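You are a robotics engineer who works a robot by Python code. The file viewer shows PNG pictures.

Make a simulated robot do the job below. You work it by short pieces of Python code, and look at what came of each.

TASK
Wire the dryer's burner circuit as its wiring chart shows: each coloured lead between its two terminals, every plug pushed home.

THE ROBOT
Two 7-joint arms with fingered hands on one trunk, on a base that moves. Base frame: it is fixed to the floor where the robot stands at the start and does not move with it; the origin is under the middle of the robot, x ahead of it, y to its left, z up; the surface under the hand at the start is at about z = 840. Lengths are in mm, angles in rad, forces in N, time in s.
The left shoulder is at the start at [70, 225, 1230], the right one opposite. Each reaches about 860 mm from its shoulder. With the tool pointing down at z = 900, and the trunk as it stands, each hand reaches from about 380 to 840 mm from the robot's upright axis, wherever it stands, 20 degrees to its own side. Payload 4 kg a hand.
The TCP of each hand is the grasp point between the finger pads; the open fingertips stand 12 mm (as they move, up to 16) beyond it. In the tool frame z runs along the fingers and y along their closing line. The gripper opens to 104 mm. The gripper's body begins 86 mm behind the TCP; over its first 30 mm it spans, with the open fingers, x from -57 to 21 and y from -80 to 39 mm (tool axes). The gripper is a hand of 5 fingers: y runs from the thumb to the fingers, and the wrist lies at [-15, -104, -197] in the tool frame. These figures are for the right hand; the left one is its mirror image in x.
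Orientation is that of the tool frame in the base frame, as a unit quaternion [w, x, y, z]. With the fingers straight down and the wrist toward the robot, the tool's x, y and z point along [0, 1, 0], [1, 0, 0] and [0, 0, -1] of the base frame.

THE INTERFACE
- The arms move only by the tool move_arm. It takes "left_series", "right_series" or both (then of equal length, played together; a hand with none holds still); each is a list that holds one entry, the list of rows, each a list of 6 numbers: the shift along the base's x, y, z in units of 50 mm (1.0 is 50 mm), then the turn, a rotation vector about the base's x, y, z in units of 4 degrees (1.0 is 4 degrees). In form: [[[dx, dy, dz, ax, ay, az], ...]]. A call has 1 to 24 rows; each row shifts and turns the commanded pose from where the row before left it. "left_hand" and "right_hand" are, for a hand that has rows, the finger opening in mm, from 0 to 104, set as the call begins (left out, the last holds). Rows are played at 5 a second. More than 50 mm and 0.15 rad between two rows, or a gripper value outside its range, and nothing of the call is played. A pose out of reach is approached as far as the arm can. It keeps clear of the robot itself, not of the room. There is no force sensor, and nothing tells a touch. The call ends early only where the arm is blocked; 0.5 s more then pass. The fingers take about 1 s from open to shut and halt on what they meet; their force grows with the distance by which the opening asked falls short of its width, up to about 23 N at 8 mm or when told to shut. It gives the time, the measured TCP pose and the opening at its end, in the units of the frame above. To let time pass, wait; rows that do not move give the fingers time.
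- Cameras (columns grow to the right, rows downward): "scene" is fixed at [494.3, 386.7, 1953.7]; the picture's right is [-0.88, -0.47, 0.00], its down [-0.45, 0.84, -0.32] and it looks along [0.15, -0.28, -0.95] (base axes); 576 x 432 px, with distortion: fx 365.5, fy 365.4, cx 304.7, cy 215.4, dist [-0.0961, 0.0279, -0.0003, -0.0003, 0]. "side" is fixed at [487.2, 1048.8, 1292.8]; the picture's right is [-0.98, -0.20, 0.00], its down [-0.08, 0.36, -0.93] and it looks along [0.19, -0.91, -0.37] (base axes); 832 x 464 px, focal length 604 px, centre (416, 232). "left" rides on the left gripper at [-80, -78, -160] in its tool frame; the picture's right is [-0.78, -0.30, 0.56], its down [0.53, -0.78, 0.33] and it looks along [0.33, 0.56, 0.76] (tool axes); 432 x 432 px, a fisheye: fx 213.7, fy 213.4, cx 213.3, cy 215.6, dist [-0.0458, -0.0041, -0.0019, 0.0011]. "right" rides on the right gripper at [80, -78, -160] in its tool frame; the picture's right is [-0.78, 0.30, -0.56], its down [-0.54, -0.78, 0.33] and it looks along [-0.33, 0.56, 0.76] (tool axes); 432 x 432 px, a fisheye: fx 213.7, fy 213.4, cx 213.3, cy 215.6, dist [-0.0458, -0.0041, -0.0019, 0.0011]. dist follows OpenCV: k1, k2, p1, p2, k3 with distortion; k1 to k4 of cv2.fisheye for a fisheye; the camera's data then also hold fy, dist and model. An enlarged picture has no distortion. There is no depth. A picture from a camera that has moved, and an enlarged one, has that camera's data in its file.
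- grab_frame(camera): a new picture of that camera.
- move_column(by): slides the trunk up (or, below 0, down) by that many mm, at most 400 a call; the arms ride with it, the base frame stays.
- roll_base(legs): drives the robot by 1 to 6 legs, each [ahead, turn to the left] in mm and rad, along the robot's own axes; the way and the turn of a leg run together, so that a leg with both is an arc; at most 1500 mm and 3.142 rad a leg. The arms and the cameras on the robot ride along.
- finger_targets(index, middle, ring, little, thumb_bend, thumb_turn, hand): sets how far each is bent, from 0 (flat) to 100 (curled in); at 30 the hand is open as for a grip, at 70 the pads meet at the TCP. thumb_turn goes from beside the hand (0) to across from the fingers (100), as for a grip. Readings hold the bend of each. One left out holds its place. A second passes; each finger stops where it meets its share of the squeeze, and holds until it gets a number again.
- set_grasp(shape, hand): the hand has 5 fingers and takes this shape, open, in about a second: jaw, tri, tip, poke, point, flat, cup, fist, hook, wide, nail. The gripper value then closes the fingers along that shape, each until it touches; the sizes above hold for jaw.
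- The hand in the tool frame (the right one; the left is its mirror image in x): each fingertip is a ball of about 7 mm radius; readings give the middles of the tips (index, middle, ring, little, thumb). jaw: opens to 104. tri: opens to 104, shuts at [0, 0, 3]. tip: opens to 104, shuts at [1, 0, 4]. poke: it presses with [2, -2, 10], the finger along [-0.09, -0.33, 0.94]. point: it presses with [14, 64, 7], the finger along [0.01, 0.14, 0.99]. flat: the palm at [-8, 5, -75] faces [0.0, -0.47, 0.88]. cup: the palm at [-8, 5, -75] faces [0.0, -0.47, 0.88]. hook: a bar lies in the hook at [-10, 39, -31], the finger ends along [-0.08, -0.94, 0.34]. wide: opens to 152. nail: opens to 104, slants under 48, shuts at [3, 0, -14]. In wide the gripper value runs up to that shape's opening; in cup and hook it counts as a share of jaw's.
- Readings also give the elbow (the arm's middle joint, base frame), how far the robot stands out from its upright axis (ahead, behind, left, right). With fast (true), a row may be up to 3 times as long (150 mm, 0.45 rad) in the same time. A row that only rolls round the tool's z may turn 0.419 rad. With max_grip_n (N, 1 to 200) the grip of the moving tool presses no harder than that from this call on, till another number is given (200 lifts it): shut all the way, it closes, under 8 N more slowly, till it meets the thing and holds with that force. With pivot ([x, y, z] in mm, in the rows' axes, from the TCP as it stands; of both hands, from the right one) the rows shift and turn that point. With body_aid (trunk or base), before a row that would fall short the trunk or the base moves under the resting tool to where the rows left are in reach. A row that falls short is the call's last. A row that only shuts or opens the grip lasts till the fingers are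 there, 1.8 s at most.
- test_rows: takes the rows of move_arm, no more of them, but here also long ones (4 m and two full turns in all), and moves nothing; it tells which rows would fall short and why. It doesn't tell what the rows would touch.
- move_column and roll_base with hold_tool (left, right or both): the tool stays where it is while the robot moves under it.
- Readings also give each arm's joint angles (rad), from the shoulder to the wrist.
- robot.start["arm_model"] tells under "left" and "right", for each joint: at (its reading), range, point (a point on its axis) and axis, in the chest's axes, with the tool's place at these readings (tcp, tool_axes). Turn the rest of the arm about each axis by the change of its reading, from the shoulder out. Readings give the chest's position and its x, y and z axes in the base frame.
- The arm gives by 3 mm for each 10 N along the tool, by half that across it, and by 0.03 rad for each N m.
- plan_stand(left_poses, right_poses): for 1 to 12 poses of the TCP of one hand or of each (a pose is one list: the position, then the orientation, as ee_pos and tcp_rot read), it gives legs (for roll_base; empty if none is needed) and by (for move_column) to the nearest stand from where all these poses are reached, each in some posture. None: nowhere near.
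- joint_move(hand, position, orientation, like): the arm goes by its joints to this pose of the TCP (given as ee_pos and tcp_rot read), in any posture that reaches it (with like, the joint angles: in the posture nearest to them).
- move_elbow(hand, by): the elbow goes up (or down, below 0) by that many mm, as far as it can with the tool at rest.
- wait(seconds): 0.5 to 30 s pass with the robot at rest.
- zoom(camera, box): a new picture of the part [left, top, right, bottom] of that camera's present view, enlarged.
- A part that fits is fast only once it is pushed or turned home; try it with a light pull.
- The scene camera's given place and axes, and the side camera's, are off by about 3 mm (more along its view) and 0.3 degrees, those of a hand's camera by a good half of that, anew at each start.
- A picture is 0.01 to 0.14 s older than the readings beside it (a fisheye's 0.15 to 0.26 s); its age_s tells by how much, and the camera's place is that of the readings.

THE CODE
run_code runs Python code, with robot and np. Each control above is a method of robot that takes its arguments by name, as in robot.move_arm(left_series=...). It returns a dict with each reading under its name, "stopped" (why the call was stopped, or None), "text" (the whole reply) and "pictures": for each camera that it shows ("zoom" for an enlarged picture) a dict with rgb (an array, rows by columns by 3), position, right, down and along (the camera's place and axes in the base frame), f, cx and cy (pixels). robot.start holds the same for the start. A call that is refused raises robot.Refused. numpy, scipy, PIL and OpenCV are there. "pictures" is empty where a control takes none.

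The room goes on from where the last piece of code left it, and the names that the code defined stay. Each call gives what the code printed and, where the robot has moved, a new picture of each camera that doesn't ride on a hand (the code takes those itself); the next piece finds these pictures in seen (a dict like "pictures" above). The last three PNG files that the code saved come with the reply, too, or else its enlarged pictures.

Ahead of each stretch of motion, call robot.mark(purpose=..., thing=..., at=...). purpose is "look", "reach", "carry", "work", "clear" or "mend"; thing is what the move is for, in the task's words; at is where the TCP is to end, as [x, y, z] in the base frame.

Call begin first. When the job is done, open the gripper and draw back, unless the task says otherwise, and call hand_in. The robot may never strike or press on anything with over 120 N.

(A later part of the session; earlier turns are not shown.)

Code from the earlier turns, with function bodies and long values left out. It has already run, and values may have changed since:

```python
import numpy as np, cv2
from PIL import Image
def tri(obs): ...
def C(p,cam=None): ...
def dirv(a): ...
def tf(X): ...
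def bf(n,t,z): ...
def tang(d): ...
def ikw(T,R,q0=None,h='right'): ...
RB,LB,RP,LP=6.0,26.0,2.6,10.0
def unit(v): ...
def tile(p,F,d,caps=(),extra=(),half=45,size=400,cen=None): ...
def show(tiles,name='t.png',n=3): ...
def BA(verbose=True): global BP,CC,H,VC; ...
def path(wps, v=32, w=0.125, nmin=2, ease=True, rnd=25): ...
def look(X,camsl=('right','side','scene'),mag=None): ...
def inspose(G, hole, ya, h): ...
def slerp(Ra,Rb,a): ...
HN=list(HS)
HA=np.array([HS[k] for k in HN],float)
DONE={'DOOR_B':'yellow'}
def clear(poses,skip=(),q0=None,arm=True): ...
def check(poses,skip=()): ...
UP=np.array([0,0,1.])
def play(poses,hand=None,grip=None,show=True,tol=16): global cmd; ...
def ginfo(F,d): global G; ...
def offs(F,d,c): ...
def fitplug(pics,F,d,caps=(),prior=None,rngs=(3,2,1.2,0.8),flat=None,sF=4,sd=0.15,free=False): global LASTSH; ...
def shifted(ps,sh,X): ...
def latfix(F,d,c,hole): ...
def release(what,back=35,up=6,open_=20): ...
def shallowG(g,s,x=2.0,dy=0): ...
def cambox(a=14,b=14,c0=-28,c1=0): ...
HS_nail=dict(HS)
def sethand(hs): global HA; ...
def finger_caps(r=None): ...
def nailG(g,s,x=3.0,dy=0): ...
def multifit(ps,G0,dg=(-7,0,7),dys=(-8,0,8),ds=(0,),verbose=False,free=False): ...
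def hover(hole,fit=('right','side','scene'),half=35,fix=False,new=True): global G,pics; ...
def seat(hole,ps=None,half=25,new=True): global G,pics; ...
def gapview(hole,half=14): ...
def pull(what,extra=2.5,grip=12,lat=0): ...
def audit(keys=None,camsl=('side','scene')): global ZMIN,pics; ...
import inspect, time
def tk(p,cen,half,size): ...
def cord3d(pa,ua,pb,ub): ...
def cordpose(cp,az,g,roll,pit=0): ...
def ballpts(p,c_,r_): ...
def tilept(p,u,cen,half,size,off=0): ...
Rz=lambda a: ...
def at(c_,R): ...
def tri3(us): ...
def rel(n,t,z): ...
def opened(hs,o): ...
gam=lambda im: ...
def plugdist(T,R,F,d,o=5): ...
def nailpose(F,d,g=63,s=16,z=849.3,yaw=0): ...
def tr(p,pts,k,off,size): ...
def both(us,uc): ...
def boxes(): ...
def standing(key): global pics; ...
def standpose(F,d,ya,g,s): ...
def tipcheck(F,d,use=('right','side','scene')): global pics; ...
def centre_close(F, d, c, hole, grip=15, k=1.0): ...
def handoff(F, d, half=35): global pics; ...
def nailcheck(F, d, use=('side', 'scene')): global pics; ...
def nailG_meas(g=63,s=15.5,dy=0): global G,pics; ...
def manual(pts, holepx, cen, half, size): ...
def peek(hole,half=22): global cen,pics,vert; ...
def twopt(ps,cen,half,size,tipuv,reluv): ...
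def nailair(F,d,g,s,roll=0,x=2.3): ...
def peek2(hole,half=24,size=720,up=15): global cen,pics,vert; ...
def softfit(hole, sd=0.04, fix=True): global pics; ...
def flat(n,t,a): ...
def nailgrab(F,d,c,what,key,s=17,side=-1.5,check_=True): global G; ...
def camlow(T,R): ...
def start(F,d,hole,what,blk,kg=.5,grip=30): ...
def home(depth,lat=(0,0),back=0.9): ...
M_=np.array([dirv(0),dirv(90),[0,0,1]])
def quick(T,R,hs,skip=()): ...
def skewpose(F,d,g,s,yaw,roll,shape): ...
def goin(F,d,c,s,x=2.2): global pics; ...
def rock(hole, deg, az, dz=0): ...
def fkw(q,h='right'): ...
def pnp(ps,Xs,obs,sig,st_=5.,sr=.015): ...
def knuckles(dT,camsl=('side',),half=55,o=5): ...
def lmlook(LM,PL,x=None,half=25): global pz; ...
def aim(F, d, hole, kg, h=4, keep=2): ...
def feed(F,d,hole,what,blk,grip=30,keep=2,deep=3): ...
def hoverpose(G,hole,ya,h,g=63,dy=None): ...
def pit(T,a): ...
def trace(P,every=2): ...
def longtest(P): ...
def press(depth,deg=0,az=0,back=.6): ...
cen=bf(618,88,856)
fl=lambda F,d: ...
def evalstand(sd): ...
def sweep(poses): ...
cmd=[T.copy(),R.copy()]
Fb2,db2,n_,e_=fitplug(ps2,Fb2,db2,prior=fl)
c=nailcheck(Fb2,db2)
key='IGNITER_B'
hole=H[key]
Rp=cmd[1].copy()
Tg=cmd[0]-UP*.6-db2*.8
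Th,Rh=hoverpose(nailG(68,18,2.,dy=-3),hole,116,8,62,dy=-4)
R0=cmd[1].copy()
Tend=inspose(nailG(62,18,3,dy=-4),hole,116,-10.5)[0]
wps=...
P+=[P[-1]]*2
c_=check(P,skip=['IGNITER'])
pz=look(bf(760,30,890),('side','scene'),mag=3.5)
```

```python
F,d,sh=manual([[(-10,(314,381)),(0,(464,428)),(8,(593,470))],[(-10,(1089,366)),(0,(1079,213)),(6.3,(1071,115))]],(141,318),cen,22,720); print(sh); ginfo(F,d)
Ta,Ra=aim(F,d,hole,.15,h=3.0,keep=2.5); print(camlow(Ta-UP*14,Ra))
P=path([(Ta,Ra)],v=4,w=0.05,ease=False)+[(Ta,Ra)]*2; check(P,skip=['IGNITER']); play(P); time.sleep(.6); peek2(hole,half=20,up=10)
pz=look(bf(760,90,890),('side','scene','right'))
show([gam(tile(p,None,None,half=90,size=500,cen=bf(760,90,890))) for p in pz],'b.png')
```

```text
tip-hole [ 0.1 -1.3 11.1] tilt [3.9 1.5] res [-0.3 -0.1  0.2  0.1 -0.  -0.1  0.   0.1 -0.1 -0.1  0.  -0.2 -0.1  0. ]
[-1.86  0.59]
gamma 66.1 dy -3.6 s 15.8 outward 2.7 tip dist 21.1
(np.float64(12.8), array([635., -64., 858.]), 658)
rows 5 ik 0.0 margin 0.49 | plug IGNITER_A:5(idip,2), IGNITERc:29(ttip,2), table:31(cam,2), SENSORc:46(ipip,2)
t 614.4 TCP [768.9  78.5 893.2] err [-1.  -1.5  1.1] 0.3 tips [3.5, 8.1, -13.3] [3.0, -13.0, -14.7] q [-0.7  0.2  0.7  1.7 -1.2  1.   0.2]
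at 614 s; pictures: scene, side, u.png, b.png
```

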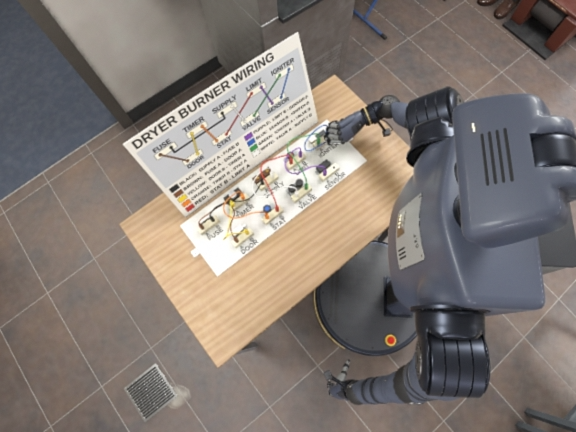

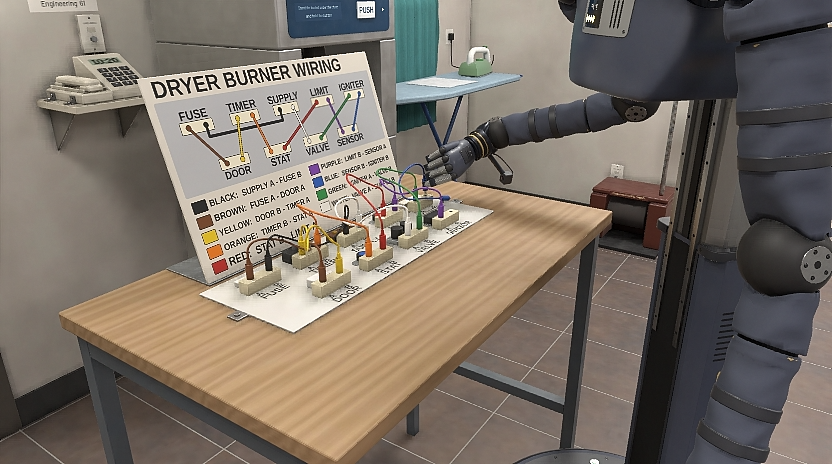

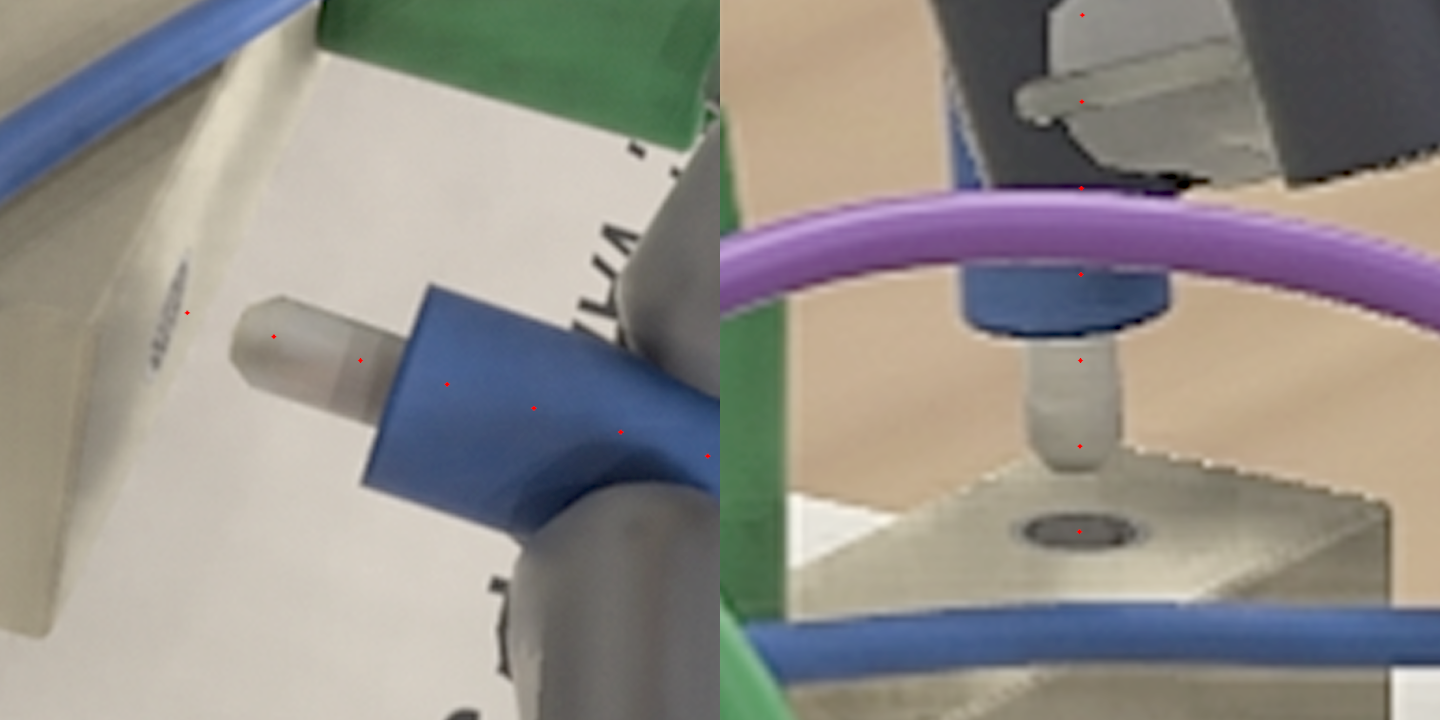

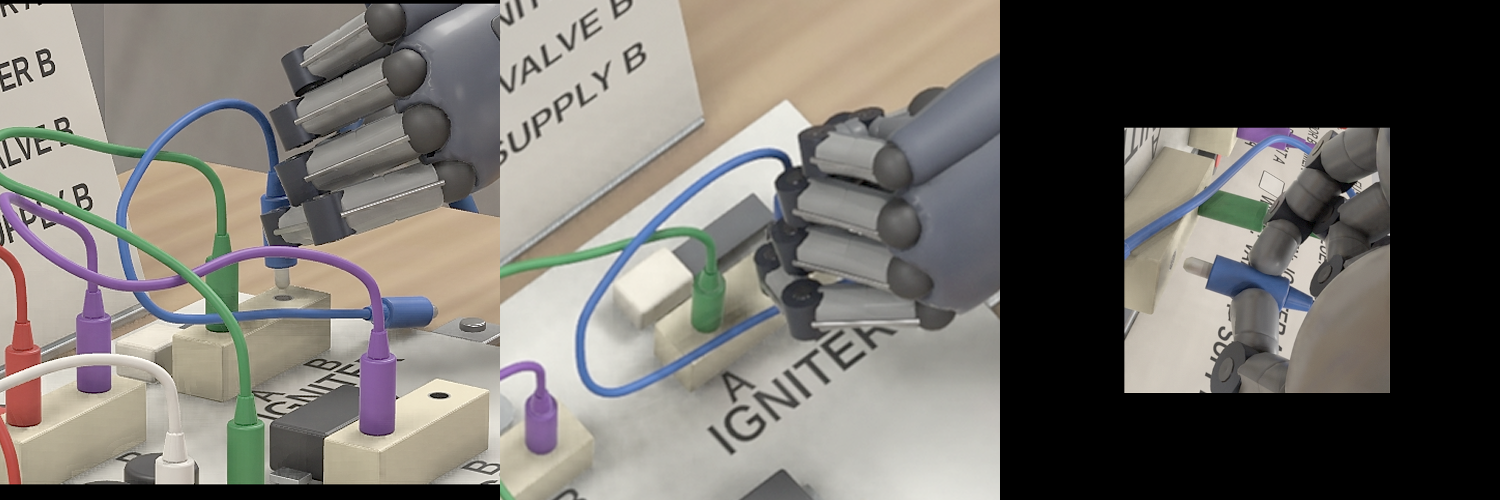

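```python
F,d,sh=manual([[(-10,(233,331)),(0,(397,384)),(8,(538,431))],[(-10,(1076,470)),(0,(1067,308))]],(170,318),cen,20,720)
feed(F,d,hole,'blue plug into IGNITER B','IGNITER',grip=16,deep=1.5)
```

```text
tip-hole [0.  0.3 3.4] tilt [3.6 0.6] res [-0.2 -0.   0.2  0.1 -0.  -0.1  0.   0.3 -0.  -0.3 -0.1  0. ]
rows 9 ik 0.0 margin 0.49 | plug IGNITER_A:6(idip,0), IGNITERc:20(ttip,7), table:21(cam,7), SENSORc:38(ipip,7)
lat [-1.4 -0.7  0. ] camera (np.float64(12.0), array([633., -65., 857.]), 657)
t 616.6 TCP [767.5  79.9 884.4] err [-1.   0.9  2.1] 0.3 tips [5.2, 7.8, -12.9] [0.8, -12.4, -14.7] q [-0.8  0.2  0.7  1.7 -1.1  1.   0.2]
at 617 s; pictures: scene, side, t.png
```

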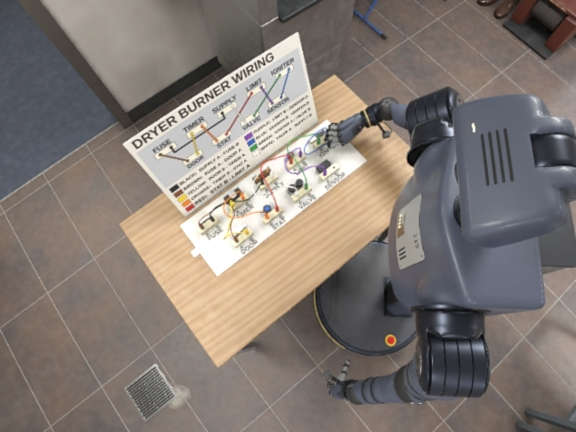

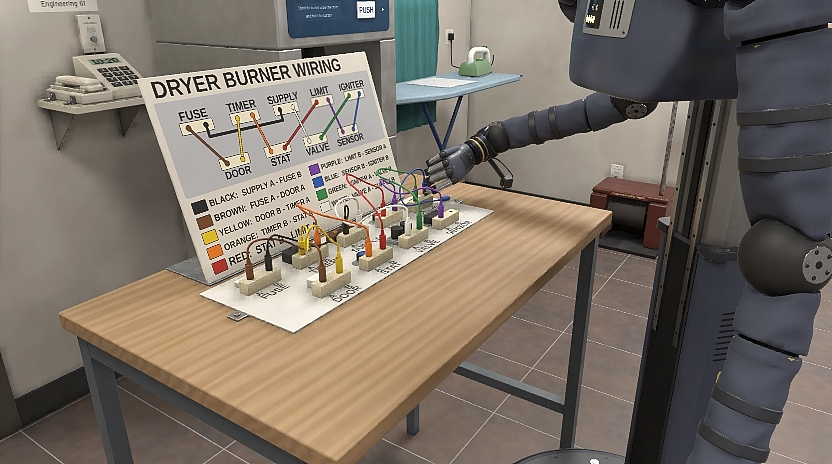

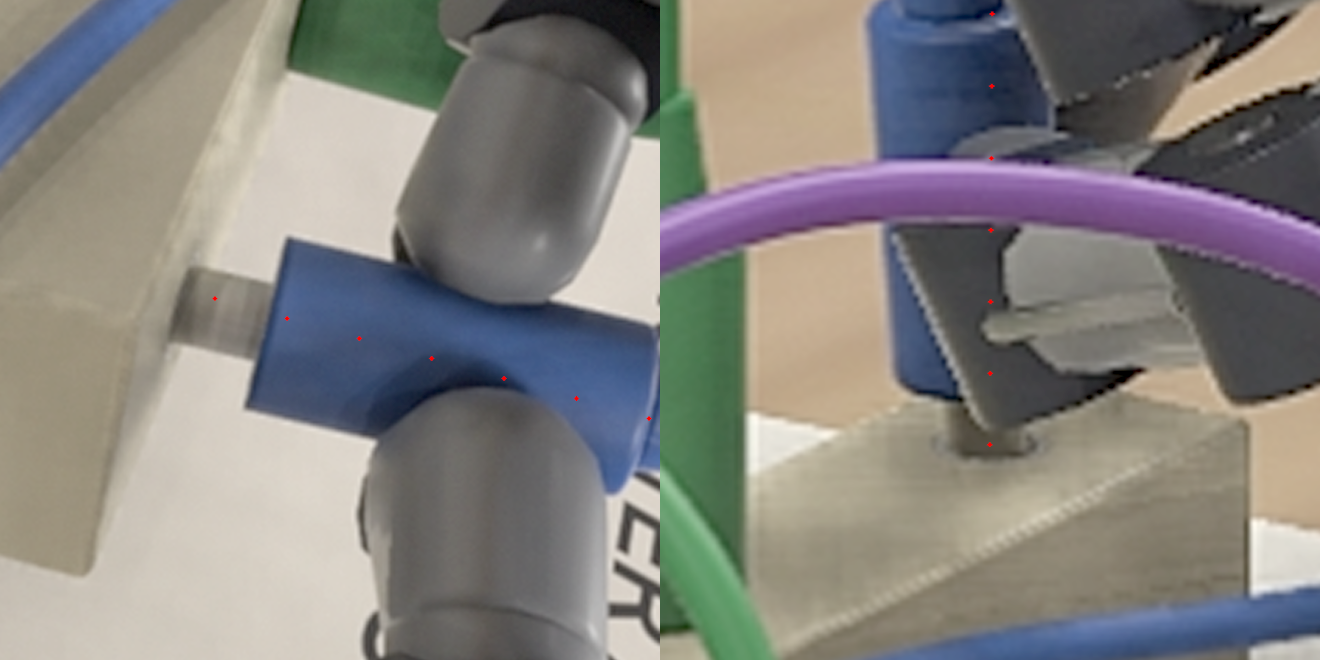

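```python
Ra=cmd[1]; T1=cmd[0]+dirv(-64)*.6+dirv(206)*1.8; P=[(T1-UP*8*a,Ra) for a in(0,.12,.34,.58,.8,1,1,1)]; check(P,skip=['IGNITER']); print(camlow(*P[-1]))
play(P,hand=0,grip=30); time.sleep(.6); peek(hole)
```

```text
rows 8 ik 0.0 margin 0.48 | plug IGNITER_A:9(idip,0), table:13(cam,5), IGNITERc:14(ttip,5), SENSORc:32(ipip,5)
(np.float64(9.0), array([632., -66., 854.]), 656)
t 618.5 TCP [766.1  76.6 877.3] err [-1.  -1.1  3. ] 0.4 tips [4.0, 7.8, -12.8] [3.4, -12.3, -15.1] q [-0.7  0.2  0.7  1.7 -1.1  1.   0.2]
at 619 s; pictures: scene, side, t.png
```

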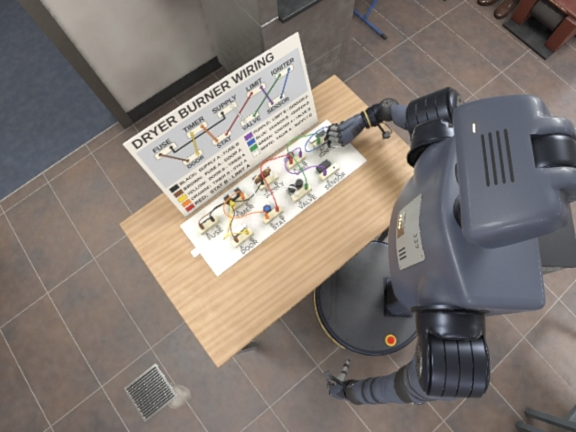

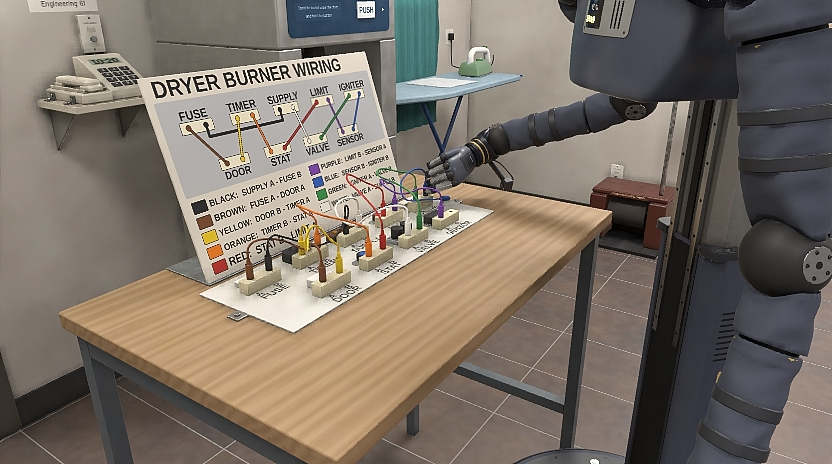

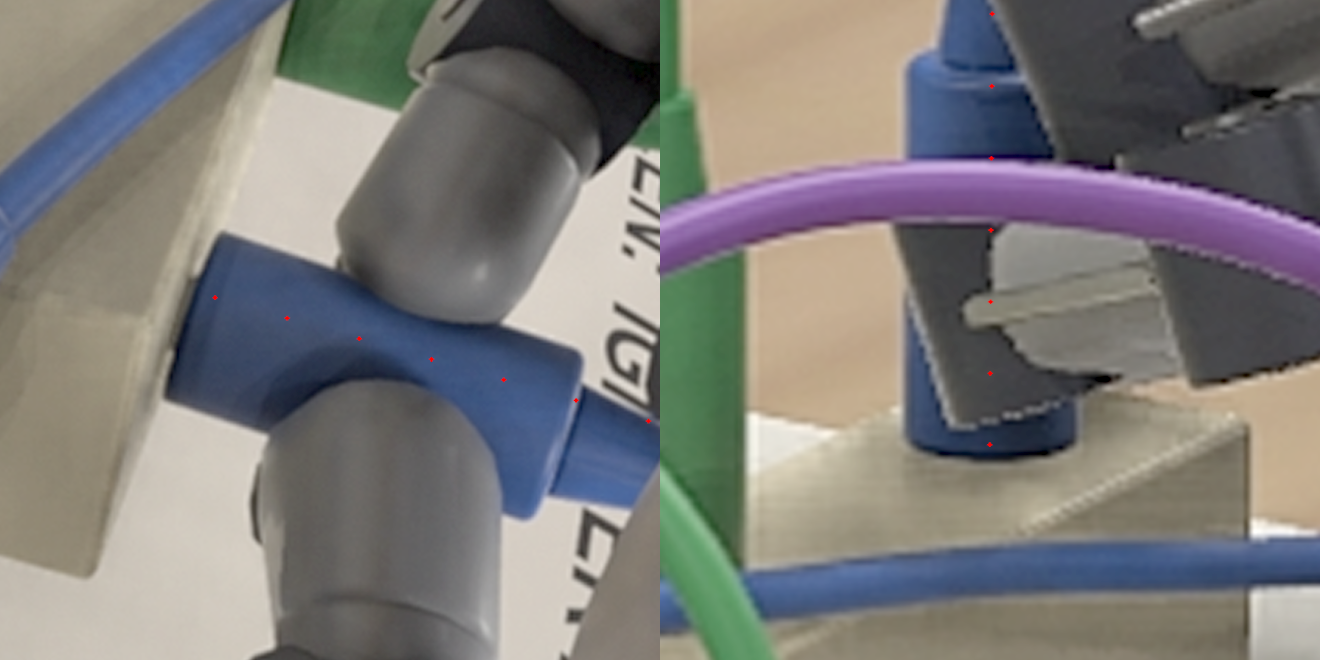

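```python
Tn,Rn=rock(hole,2.0,130,dz=0); print(camlow(Tn-UP*3.4,Rn))
play([((cmd[0]+Tn)/2-UP*.4,slerp(cmd[1],Rn,.5)),(Tn-UP*1.6,Rn),(Tn-UP*3.2,Rn),(Tn-UP*3.2,Rn),(Tn-UP*3.2,Rn)]); time.sleep(.6); peek(hole)
```

```text
(np.float64(6.4), array([632., -67., 851.]), 656)
t 619.6 TCP [767.3  78.4 877.3] err [0.4 0.5 6.2] 0.3 tips [4.0, 7.8, -12.8] [3.1, -11.4, -15.2] q [-0.8  0.2  0.7  1.7 -1.1  0.9  0.1]
at 620 s; pictures: scene, side, t.png
```

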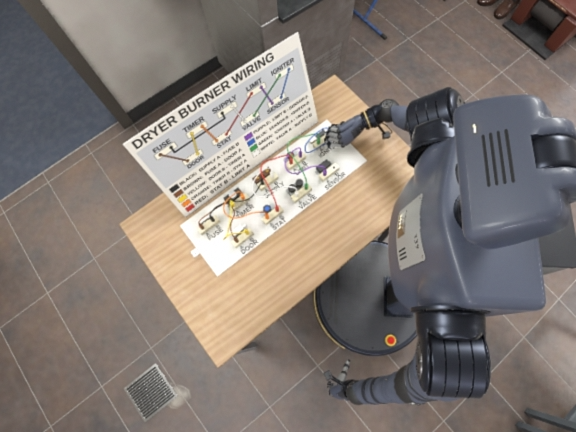

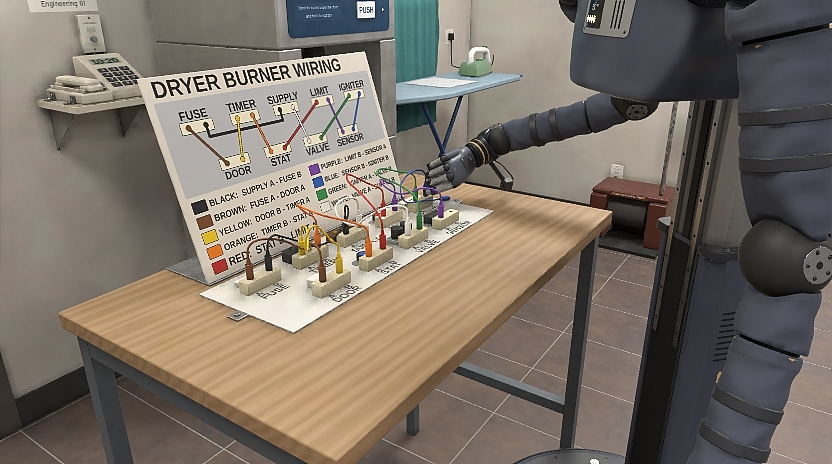

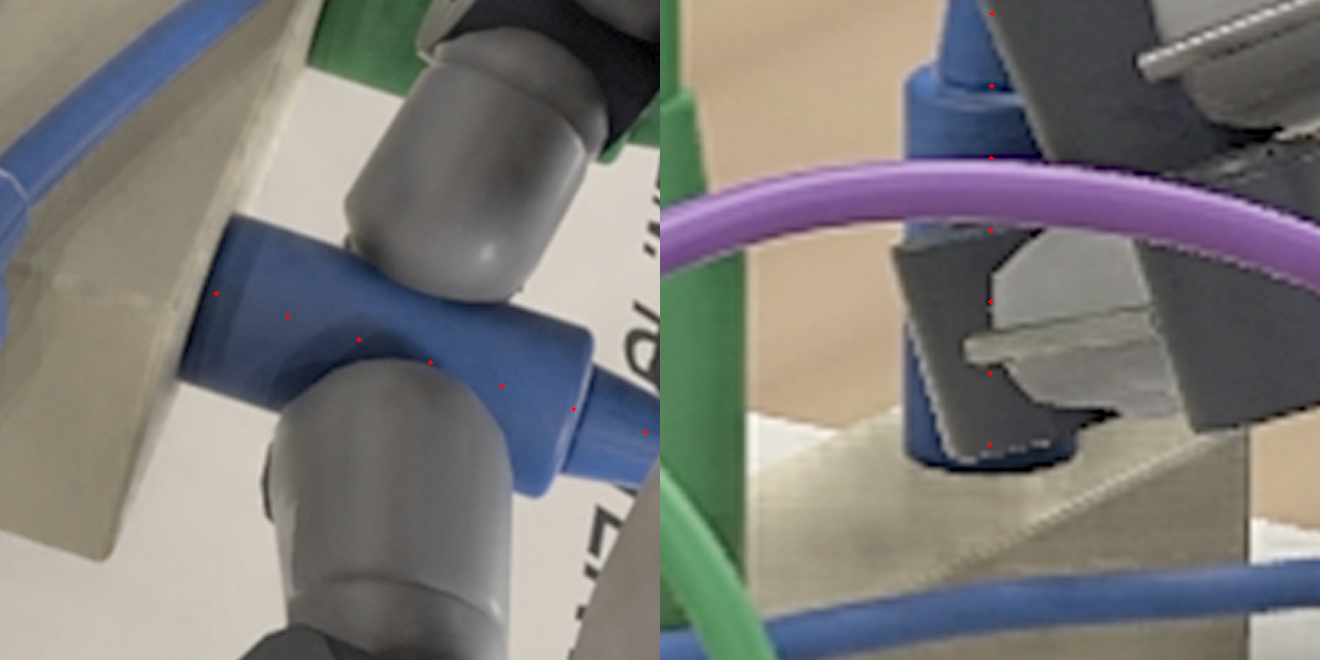

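```python
pull('blue plug in IGNITER B',extra=-0.7,grip=14); peek(hole)
pz=look(bf(750,60,890),('side','scene'),mag=4.5)
Image.fromarray(pz[0]['rgb']).save('b.png'); Image.fromarray(pz[1]['rgb']).save('c.png')
```

```text
t 621.0 TCP [765.6  78.3 877.1] err [-1.3  0.4 -0.3] 0.2 tips [4.6, 8.1, -14.2] [2.9, -13.0, -13.5] q [-0.8  0.2  0.7  1.7 -1.1  0.9  0.2]
at 621 s; pictures: scene, side, t.png, b.png, c.png
```

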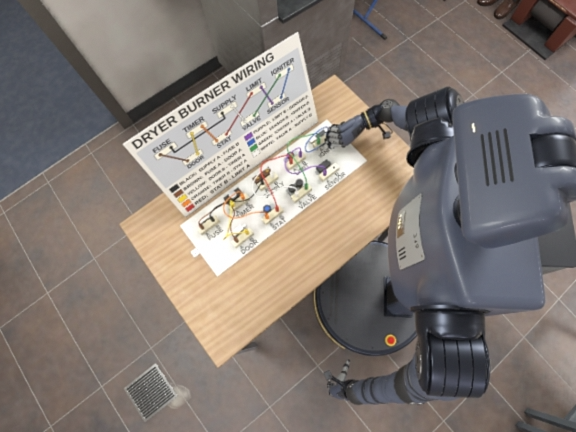

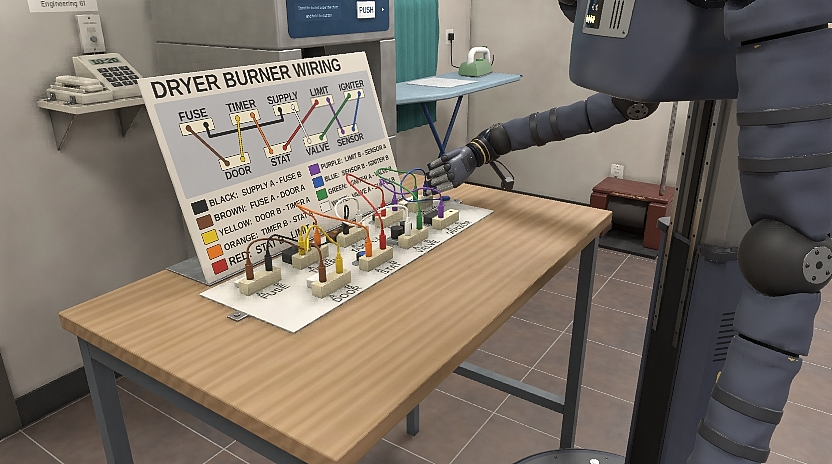

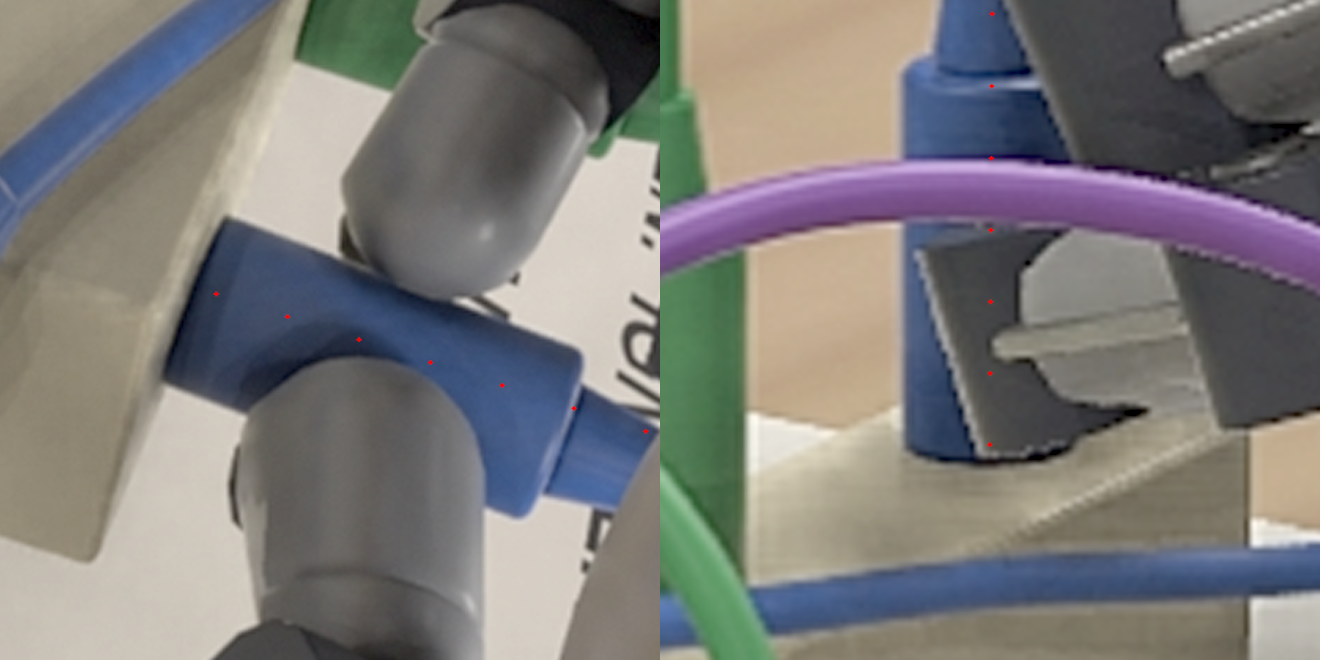

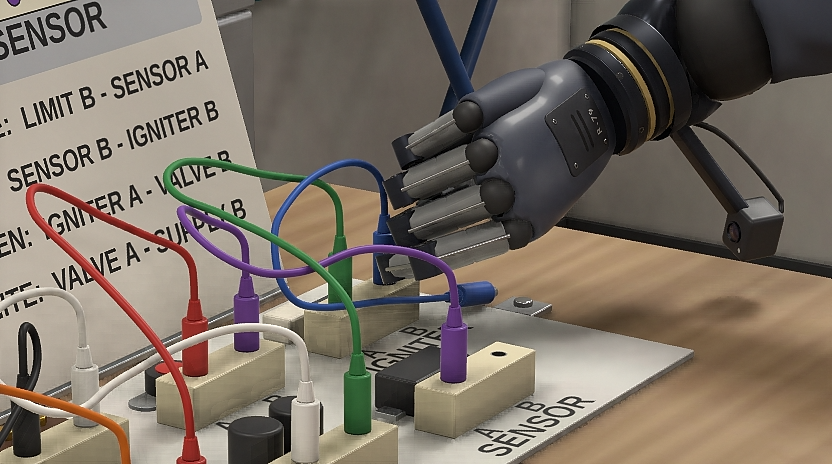

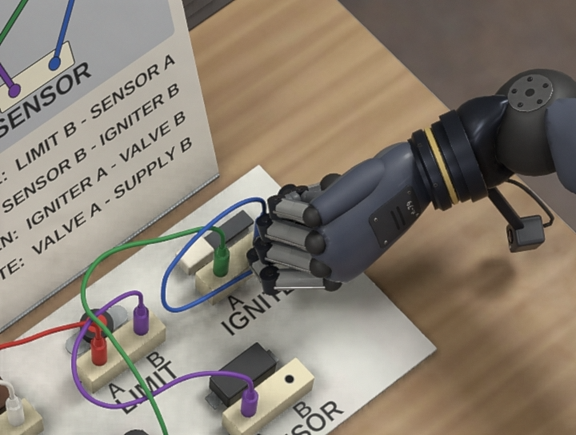

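```python
Ra=cmd[1]; T1=cmd[0]+dirv(26)*.6+dirv(116)*.5
robot.mark(purpose='work',thing='push the blue plug home in IGNITER B',at=list(T1-UP*7))
play([(T1-UP*7*a,Ra) for a in(.2,.5,.8,1,1,1)],hand=0,grip=30); time.sleep(.6); peek(hole)
```

```text
t 622.4 TCP [765.5  78.6 875.8] err [-1.7 -0.   5.4] 0.3 tips [3.5, 7.8, -13.3] [2.9, -13.0, -13.5] q [-0.8  0.2  0.7  1.7 -1.1  0.9  0.1]
at 622 s; pictures: scene, side, t.png
```

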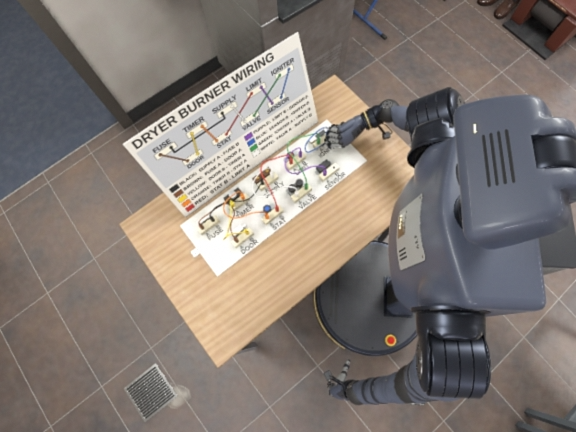

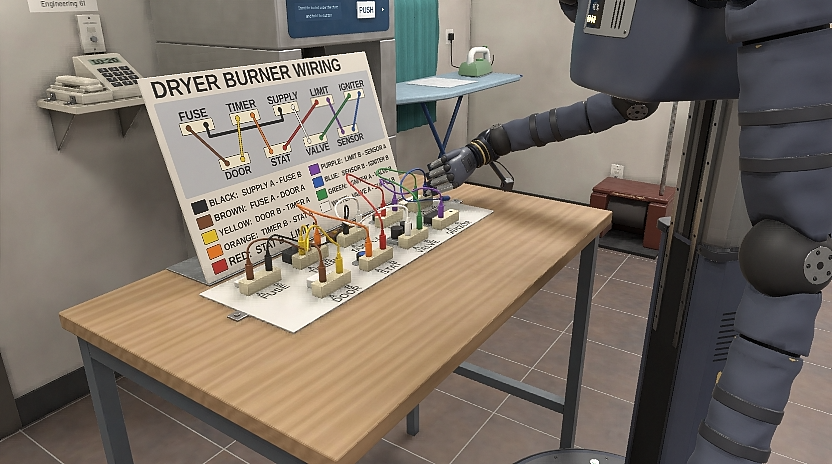

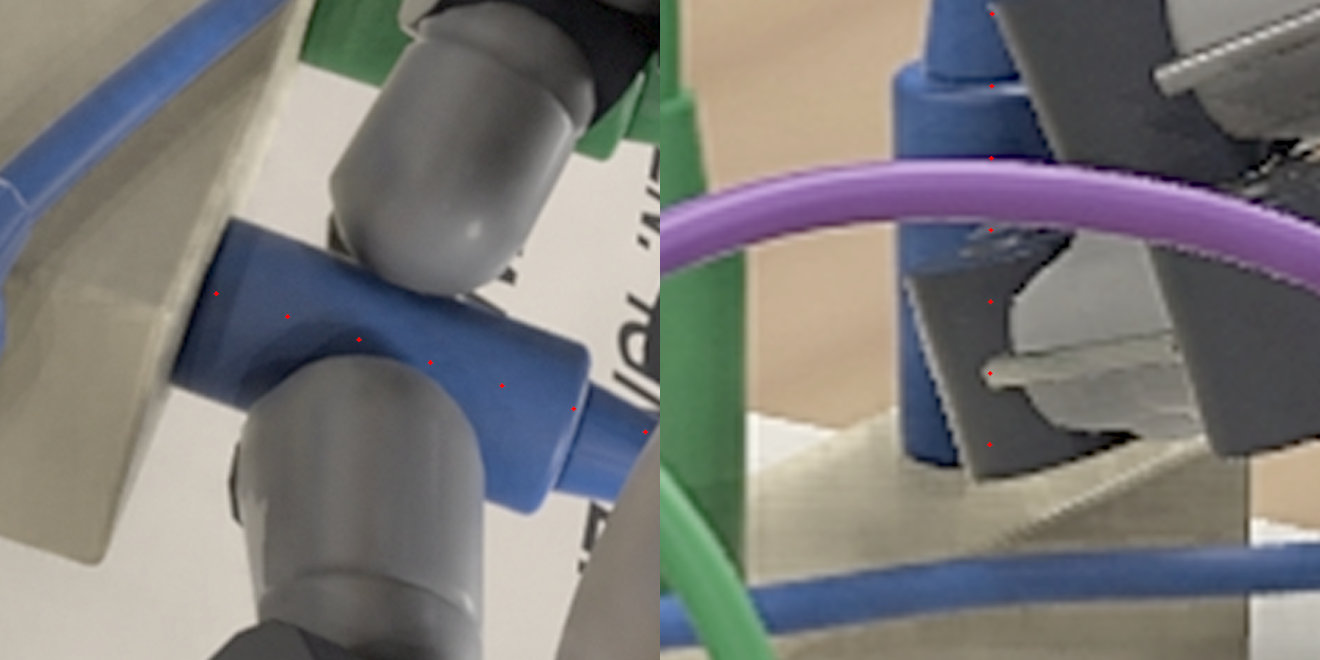

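```python
DONE['IGNITER_B']=1
T1=cmd[0]+dirv(170)*.9-UP*.5; play([(T1,cmd[1])]*3); time.sleep(.3); peek(hole)
Image.open('t.png').save('a.png')
Tr=release('blue plug in IGNITER B',back=34,up=18,open_=18)
P=path([(cmd[0]-cmd[1][:,2]*12+UP*3,cmd[1]),(Tr,cmd[1])],v=16,rnd=8); check(P,skip=['IGNITER','plug IGNITER_B']); play(P); time.sleep(.6)
cen=bf(738,25,856); ps=look(cen,('side','scene','right')); show([tile(p,None,None,half=40,size=500,cen=cen) for p in ps],'b.png')
audit(['IGNITER_B','IGNITER_A'])
```

```text
t 623.1 TCP [765.7  79.4 874.7] err [-0.6  0.6  4.8] 0.3 tips [3.5, 7.8, -13.3] [2.7, -13.1, -14.1] q [-0.7  0.2  0.7  1.7 -1.1  0.9  0.1]
t 624.0 TCP [764.3  79.3 873.9] err [-1.6  0.2 -0.8] 0.1 tips [2.9, 14.6, -13.1] [1.7, -18.8, -14.5] q [-0.8  0.2  0.7  1.7 -1.1  0.9  0.1]
rows 5 ik 0.0 margin 0.43 | plug IGNITER_A:14(idip,0), table:19(cam,0), IGNITERc:22(ttip,0), SENSORc:32(ipip,0)
t 625.4 TCP [738.8  64.1 906.6] err [-0.2 -1.2 -1.5] 0.2 tips [3.6, 15.5, -13.8] [2.1, -17.3, -15.1] q [-0.9  0.2  0.7  1.8 -1.1  0.9  0.2]
IGNITER_B front-hole [ 0.13 -0.12 -0.11] tilt(n,t) [-0.9  1.5] sh [0. 0.] scores [(74, -0.1), (74, -0.1)]
IGNITER_A front-hole [ 0.1  -0.28 -0.03] tilt(n,t) [-0.8  0.5] sh [0. 0.] scores [(63, -0.0), (62, -0.0)]
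at 625 s; pictures: scene, side, a.png, b.png, t.png
```

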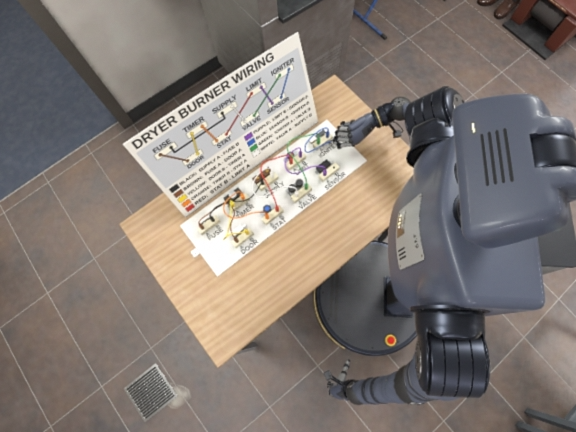

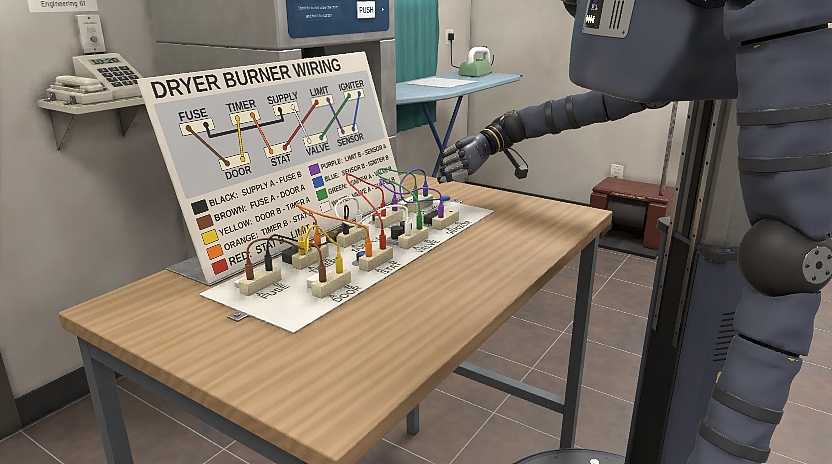

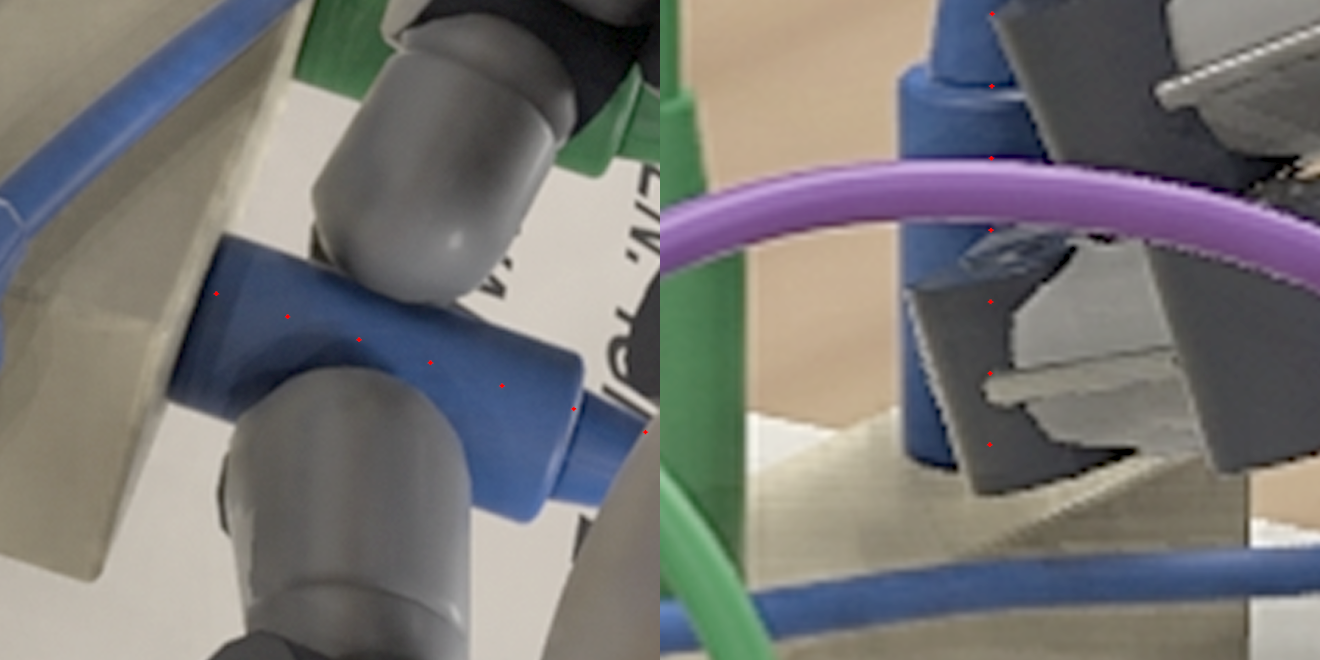

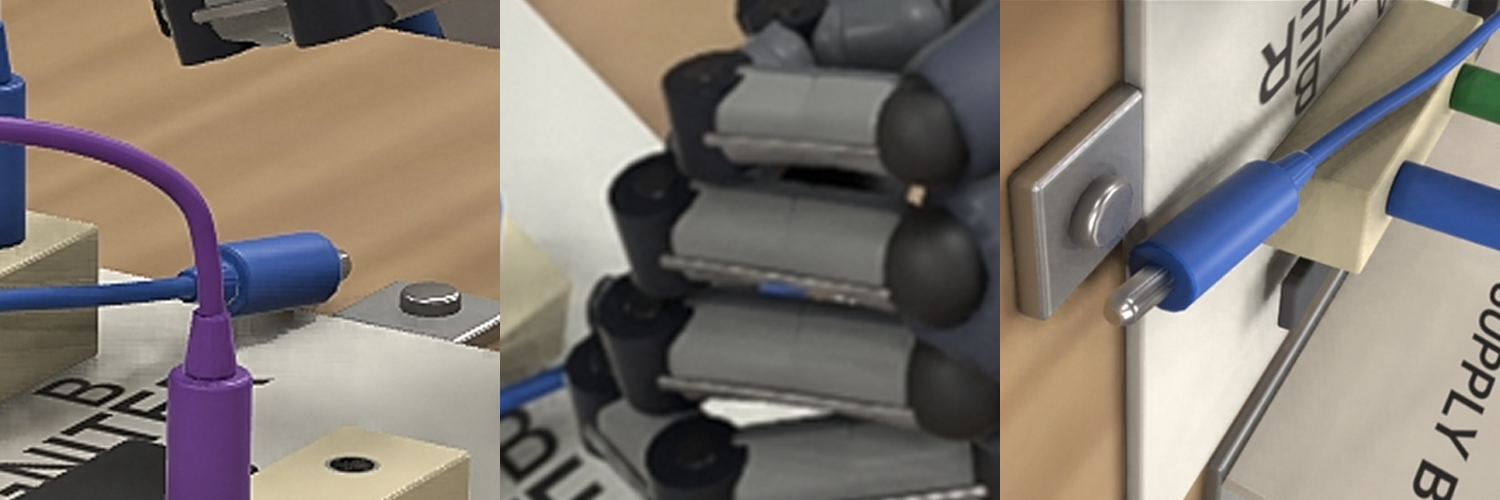

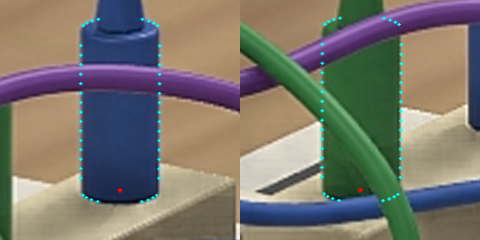

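```python
pp=[ps[0],ps[2]]
A_=tri([(C(pp[0]),tilept(pp[0],(348,262),cen,40,500,0)),(C(pp[1]),tilept(pp[1],(1116,311),cen,40,500,1000))]); B_=tri([(C(pp[0]),tilept(pp[0],(186,285),cen,40,500,0)),(C(pp[1]),tilept(pp[1],(1305,160),cen,40,500,1000))]); print(tf(A_[0]),A_[1],tf(B_[0]),B_[1],np.linalg.norm(A_[0]-B_[0]))
ds=unit(A_[0]-B_[0]); Fs=A_[0]-LP*ds
Fs,ds,n_,e_=fitplug(pp,Fs,ds,caps=finger_caps(),free=True); print(tf(Fs),tang(ds),np.degrees(np.arcsin(ds[2])),n_,e_,LASTSH)
show([tile(p,Fs,ds,half=40,size=500,cen=cen) for p in shifted(pp,LASTSH,Fs)],'b.png')
search(Fs,ds,gs=(62,65,68),yaws=(-24,-18,-12,-6,0,6,12),rolls=(-6,-3,0,3,6))
```

```text
[732.67   2.81 848.27] [0.64 0.64] [736.55  46.3  855.63] [0.72 0.72] 44.27719967954063
[733.98  12.93 850.42] -93.99356684313102 -10.281505869899656 [51, 62] 0.026962093022191227 [-2.17  0.47]
(5.2, 62, 18.5, 6, 0, 'floor', 'ttip', -178)
(4.9, 62, 17, 6, 0, 'floor', 'ttip', -178)
(4.9, 62, 18.5, 0, 0, 'floor', 'ttip', 176)
(4.7, 62, 17, 0, 0, 'floor', 'ttip', 176)
(5.2, 65, 18.5, 6, 0, 'floor', 'ttip', -178)
(5.1, 65, 18.5, 12, 0, 'floor', 'itip', -172)
(5.0, 65, 17, 6, 0, 'floor', 'ttip', -178)
(4.9, 65, 18.5, 0, 0, 'floor', 'ttip', 176)
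(5.3, 68, 18.5, 6, 0, 'floor', 'ttip', -178)
(5.1, 68, 18.5, -6, 3, 'floor', 'itip', 170)
(5.1, 68, 18.5, 12, 0, 'floor', 'itip', -172)
(5.0, 68, 17, 6, 0, 'floor', 'ttip', -178)
at 625 s; pictures: b.png
```

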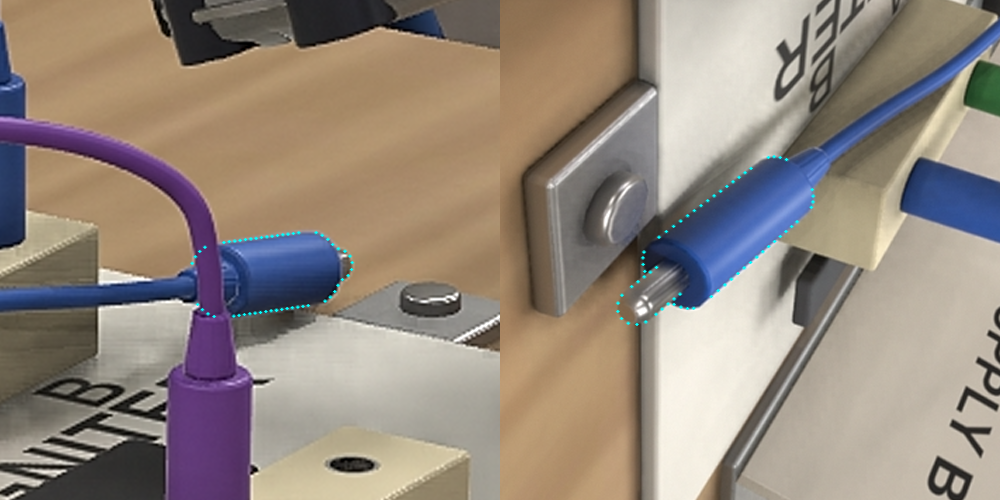

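```python
EXT=np.array([(-9,-3,-58,7.5),(-25,-4,-66,7.5),(-37,-5,-70,7.5),(-10,2,-45,8),(-26,1,-52,8),(-39,0,-58,8)],float)
def extra_clear(T,R):
    X=(T+EXT[:,:3]@R.T)@M_.T; best_=1e9
    for k_ in ('IGNITER_B','IGNITER_A'):
        c_=tf(H[k_]); z=np.clip(X[:,2],867,915); rr=np.where(z<893,5.9,4); best_=min(best_,(np.sqrt((X[:,0]-c_[0])**2+(X[:,1]-c_[1])**2+(X[:,2]-z)**2)-rr-EXT[:,3]).min())
    return best_
def chart_clear(T,R,q0):
    X=(T+HA[:,:3]@R.T)@M_.T; q,e,mg,el=ikw(T,R,q0); w=X[HN.index('wrist')]; X=np.vstack([X,[w+(el-w)*a for a in(.25,.5,.75,1)]]); r_=np.r_[HA[:,3],50,55,58,60]
    dn=(847+0.318*(X[:,2]-840)-X[:,0])*0.953; dt=np.maximum(55-X[:,1],0); dz=np.maximum(X[:,2]-1168,0)
    return (np.where(dt+dz>0,np.sqrt(np.maximum(dn,0)**2+dt**2+dz**2),dn)-r_).min(),e,mg,q
res=[]; q0=np.array([0.2,1.3,-1.0,1.3,-1.6,1.6,.7])
for g in (62,66,70):
  for yaw in (-8,-3,2,8):
    for roll in (0,4,8,12):
        T_,R_=skewpose(Fs,ds,g,18,yaw,roll,'nail'); w=quick(T_,R_,opened(HS_nail,5)); cc=chart_clear(T_,R_,q0); res.append((g,yaw,roll,round(float(w[0]),1),w[1],w[2],round(float(extra_clear(T_,R_)),1),round(float(cc[0])),round(cc[1],1),round(cc[2],2)))
for a in res:
    if a[3]>1.5 and a[6]>3: print(a)
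print(cc[3])
```

```text
(62, -3, 4, 4.3, 'floor', 'idip', 4.6, 17, np.float64(0.0), np.float64(0.66))
(62, -3, 8, 2.0, 'floor', 'idip', 7.1, 30, np.float64(0.0), np.float64(0.72))
(62, 2, 0, 4.9, 'floor', 'ttip', 6.4, 13, np.float64(0.0), np.float64(0.59))
(62, 2, 4, 3.8, 'floor', 'idip', 8.8, 25, np.float64(0.0), np.float64(0.65))
(62, 8, 0, 5.2, 'floor', 'ttip', 11.5, 23, np.float64(0.0), np.float64(0.58))
(62, 8, 4, 3.2, 'floor', 'idip', 13.9, 36, np.float64(0.0), np.float64(0.63))
(66, -3, 4, 4.3, 'floor', 'idip', 5.4, 20, np.float64(0.0), np.float64(0.72))
(66, -3, 8, 2.0, 'floor', 'idip', 7.8, 34, np.float64(0.0), np.float64(0.79))
(66, 2, 0, 5.0, 'floor', 'ttip', 6.6, 14, np.float64(0.0), np.float64(0.64))
(66, 2, 4, 3.8, 'floor', 'idip', 9.3, 27, np.float64(0.0), np.float64(0.7))
(66, 8, 0, 5.2, 'floor', 'itip', 11.4, 24, np.float64(0.0), np.float64(0.63))
(66, 8, 4, 3.2, 'floor', 'idip', 14.0, 37, np.float64(0.0), np.float64(0.68))
(70, -3, 4, 4.2, 'floor', 'idip', 4.5, 23, np.float64(0.0), np.float64(0.78))
(70, -3, 8, 2.0, 'floor', 'idip', 7.3, 37, np.float64(0.0), np.float64(0.86))
(70, 2, 0, 5.0, 'floor', 'ttip', 6.6, 16, np.float64(0.0), np.float64(0.69))
(70, 2, 4, 3.7, 'floor', 'idip', 9.3, 29, np.float64(0.0), np.float64(0.76))
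(70, 8, 0, 5.2, 'floor', 'itip', 11.8, 25, np.float64(0.0), np.float64(0.67))
(70, 8, 4, 3.1, 'floor', 'idip', 14.5, 38, np.float64(0.0), np.float64(0.74))
[ 0.19  1.4  -1.01  1.74 -1.61  1.16  1.11]
at 625 s; pictures: none, as the robot has not moved
```

```python
Tp,Rp=skewpose(Fs,ds,66,18,3,4.5,'nail'); print(quick(Tp,Rp,opened(HS_nail,5)),tf(Tp),tang(Rp[:,1]))
R0=cmd[1].copy()
wps=[(bf(718,35,922),slerp(R0,Rp,.3)),(bf(722,12,905),slerp(R0,Rp,.92)),(Tp+UP*32-dirv(0)*3-dirv(90)*4,Rp),(Tp+UP*14,Rp)]
P=path(wps,v=26,w=0.13,rnd=18); P+=[P[-1]]*3; c_=check(P+[(Tp,Rp)]); trace(P,3); print(min(extra_clear(*p_) for p_ in P)); assert c_>3
robot.mark(purpose='reach',thing='second blue plug',at=list(Tp))
play(P,hand=20); time.sleep(.6)
c=nailcheck(Fs,ds); offs(Fs,ds,c)
pz=look(bf(770,60,930),('side','scene'),mag=3.5)
Image.fromarray(pz[0]['rgb']).save('b.png'); Image.fromarray(pz[1]['rgb']).save('c.png')
```

```text
(np.float64(3.382630900979734), 'floor', 'idip') [735.83  29.23 841.31] 178.16424063107002
rows 20 ik 0.0 margin 0.32 | table:8(idip,19), IGNITER:11(rdip,19), plug IGNITER_B:13(tb,19), IGNITERc:23(tip,19)
0 [736.  61. 910.] [-0.7  0.1  0.9  1.9 -1.4  1.2  0.3] 0.41 0 60.4
3 [721.  39. 920.] [-0.8  0.2  0.9  2.  -1.6  1.4  0.6] 0.4 0 127.3
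6 [719.  28. 917.] [-0.8  0.4  0.8  2.  -1.7  1.5  0.8] 0.35 0 180.2
9 [721.  20. 911.] [-0.8  0.8  0.6  2.  -1.7  1.6  1. ] 0.32 0 215.8
12 [724.  15. 899.] [-0.8  1.3  0.2  1.8 -1.6  1.4  1.1] 0.39 0 223.4
15 [736.  29. 855.] [ 0.3  1.4 -1.   1.6 -1.5  1.3  1.1] 0.69 0 181.0
18 [736.  29. 855.] [ 0.4  1.4 -1.2  1.6 -1.4  1.3  1. ] 0.72 0 181.0
10.387289424170309
t 629.3 TCP [735.1  30.6 857. ] err [-0.7  1.4  1.7] 0.2 tips [3.1, 16.9, -14.1] [2.4, -17.8, -15.6] q [-0.3  1.1 -0.2  1.6 -1.7  1.7  1. ]
tip shift [-2.1  1.  -0.9] [ 0.1 -0.1] edges 7
outward 17.1 y -1.9 s 22.8
at 629 s; pictures: scene, side, t.png, b.png, c.png
```

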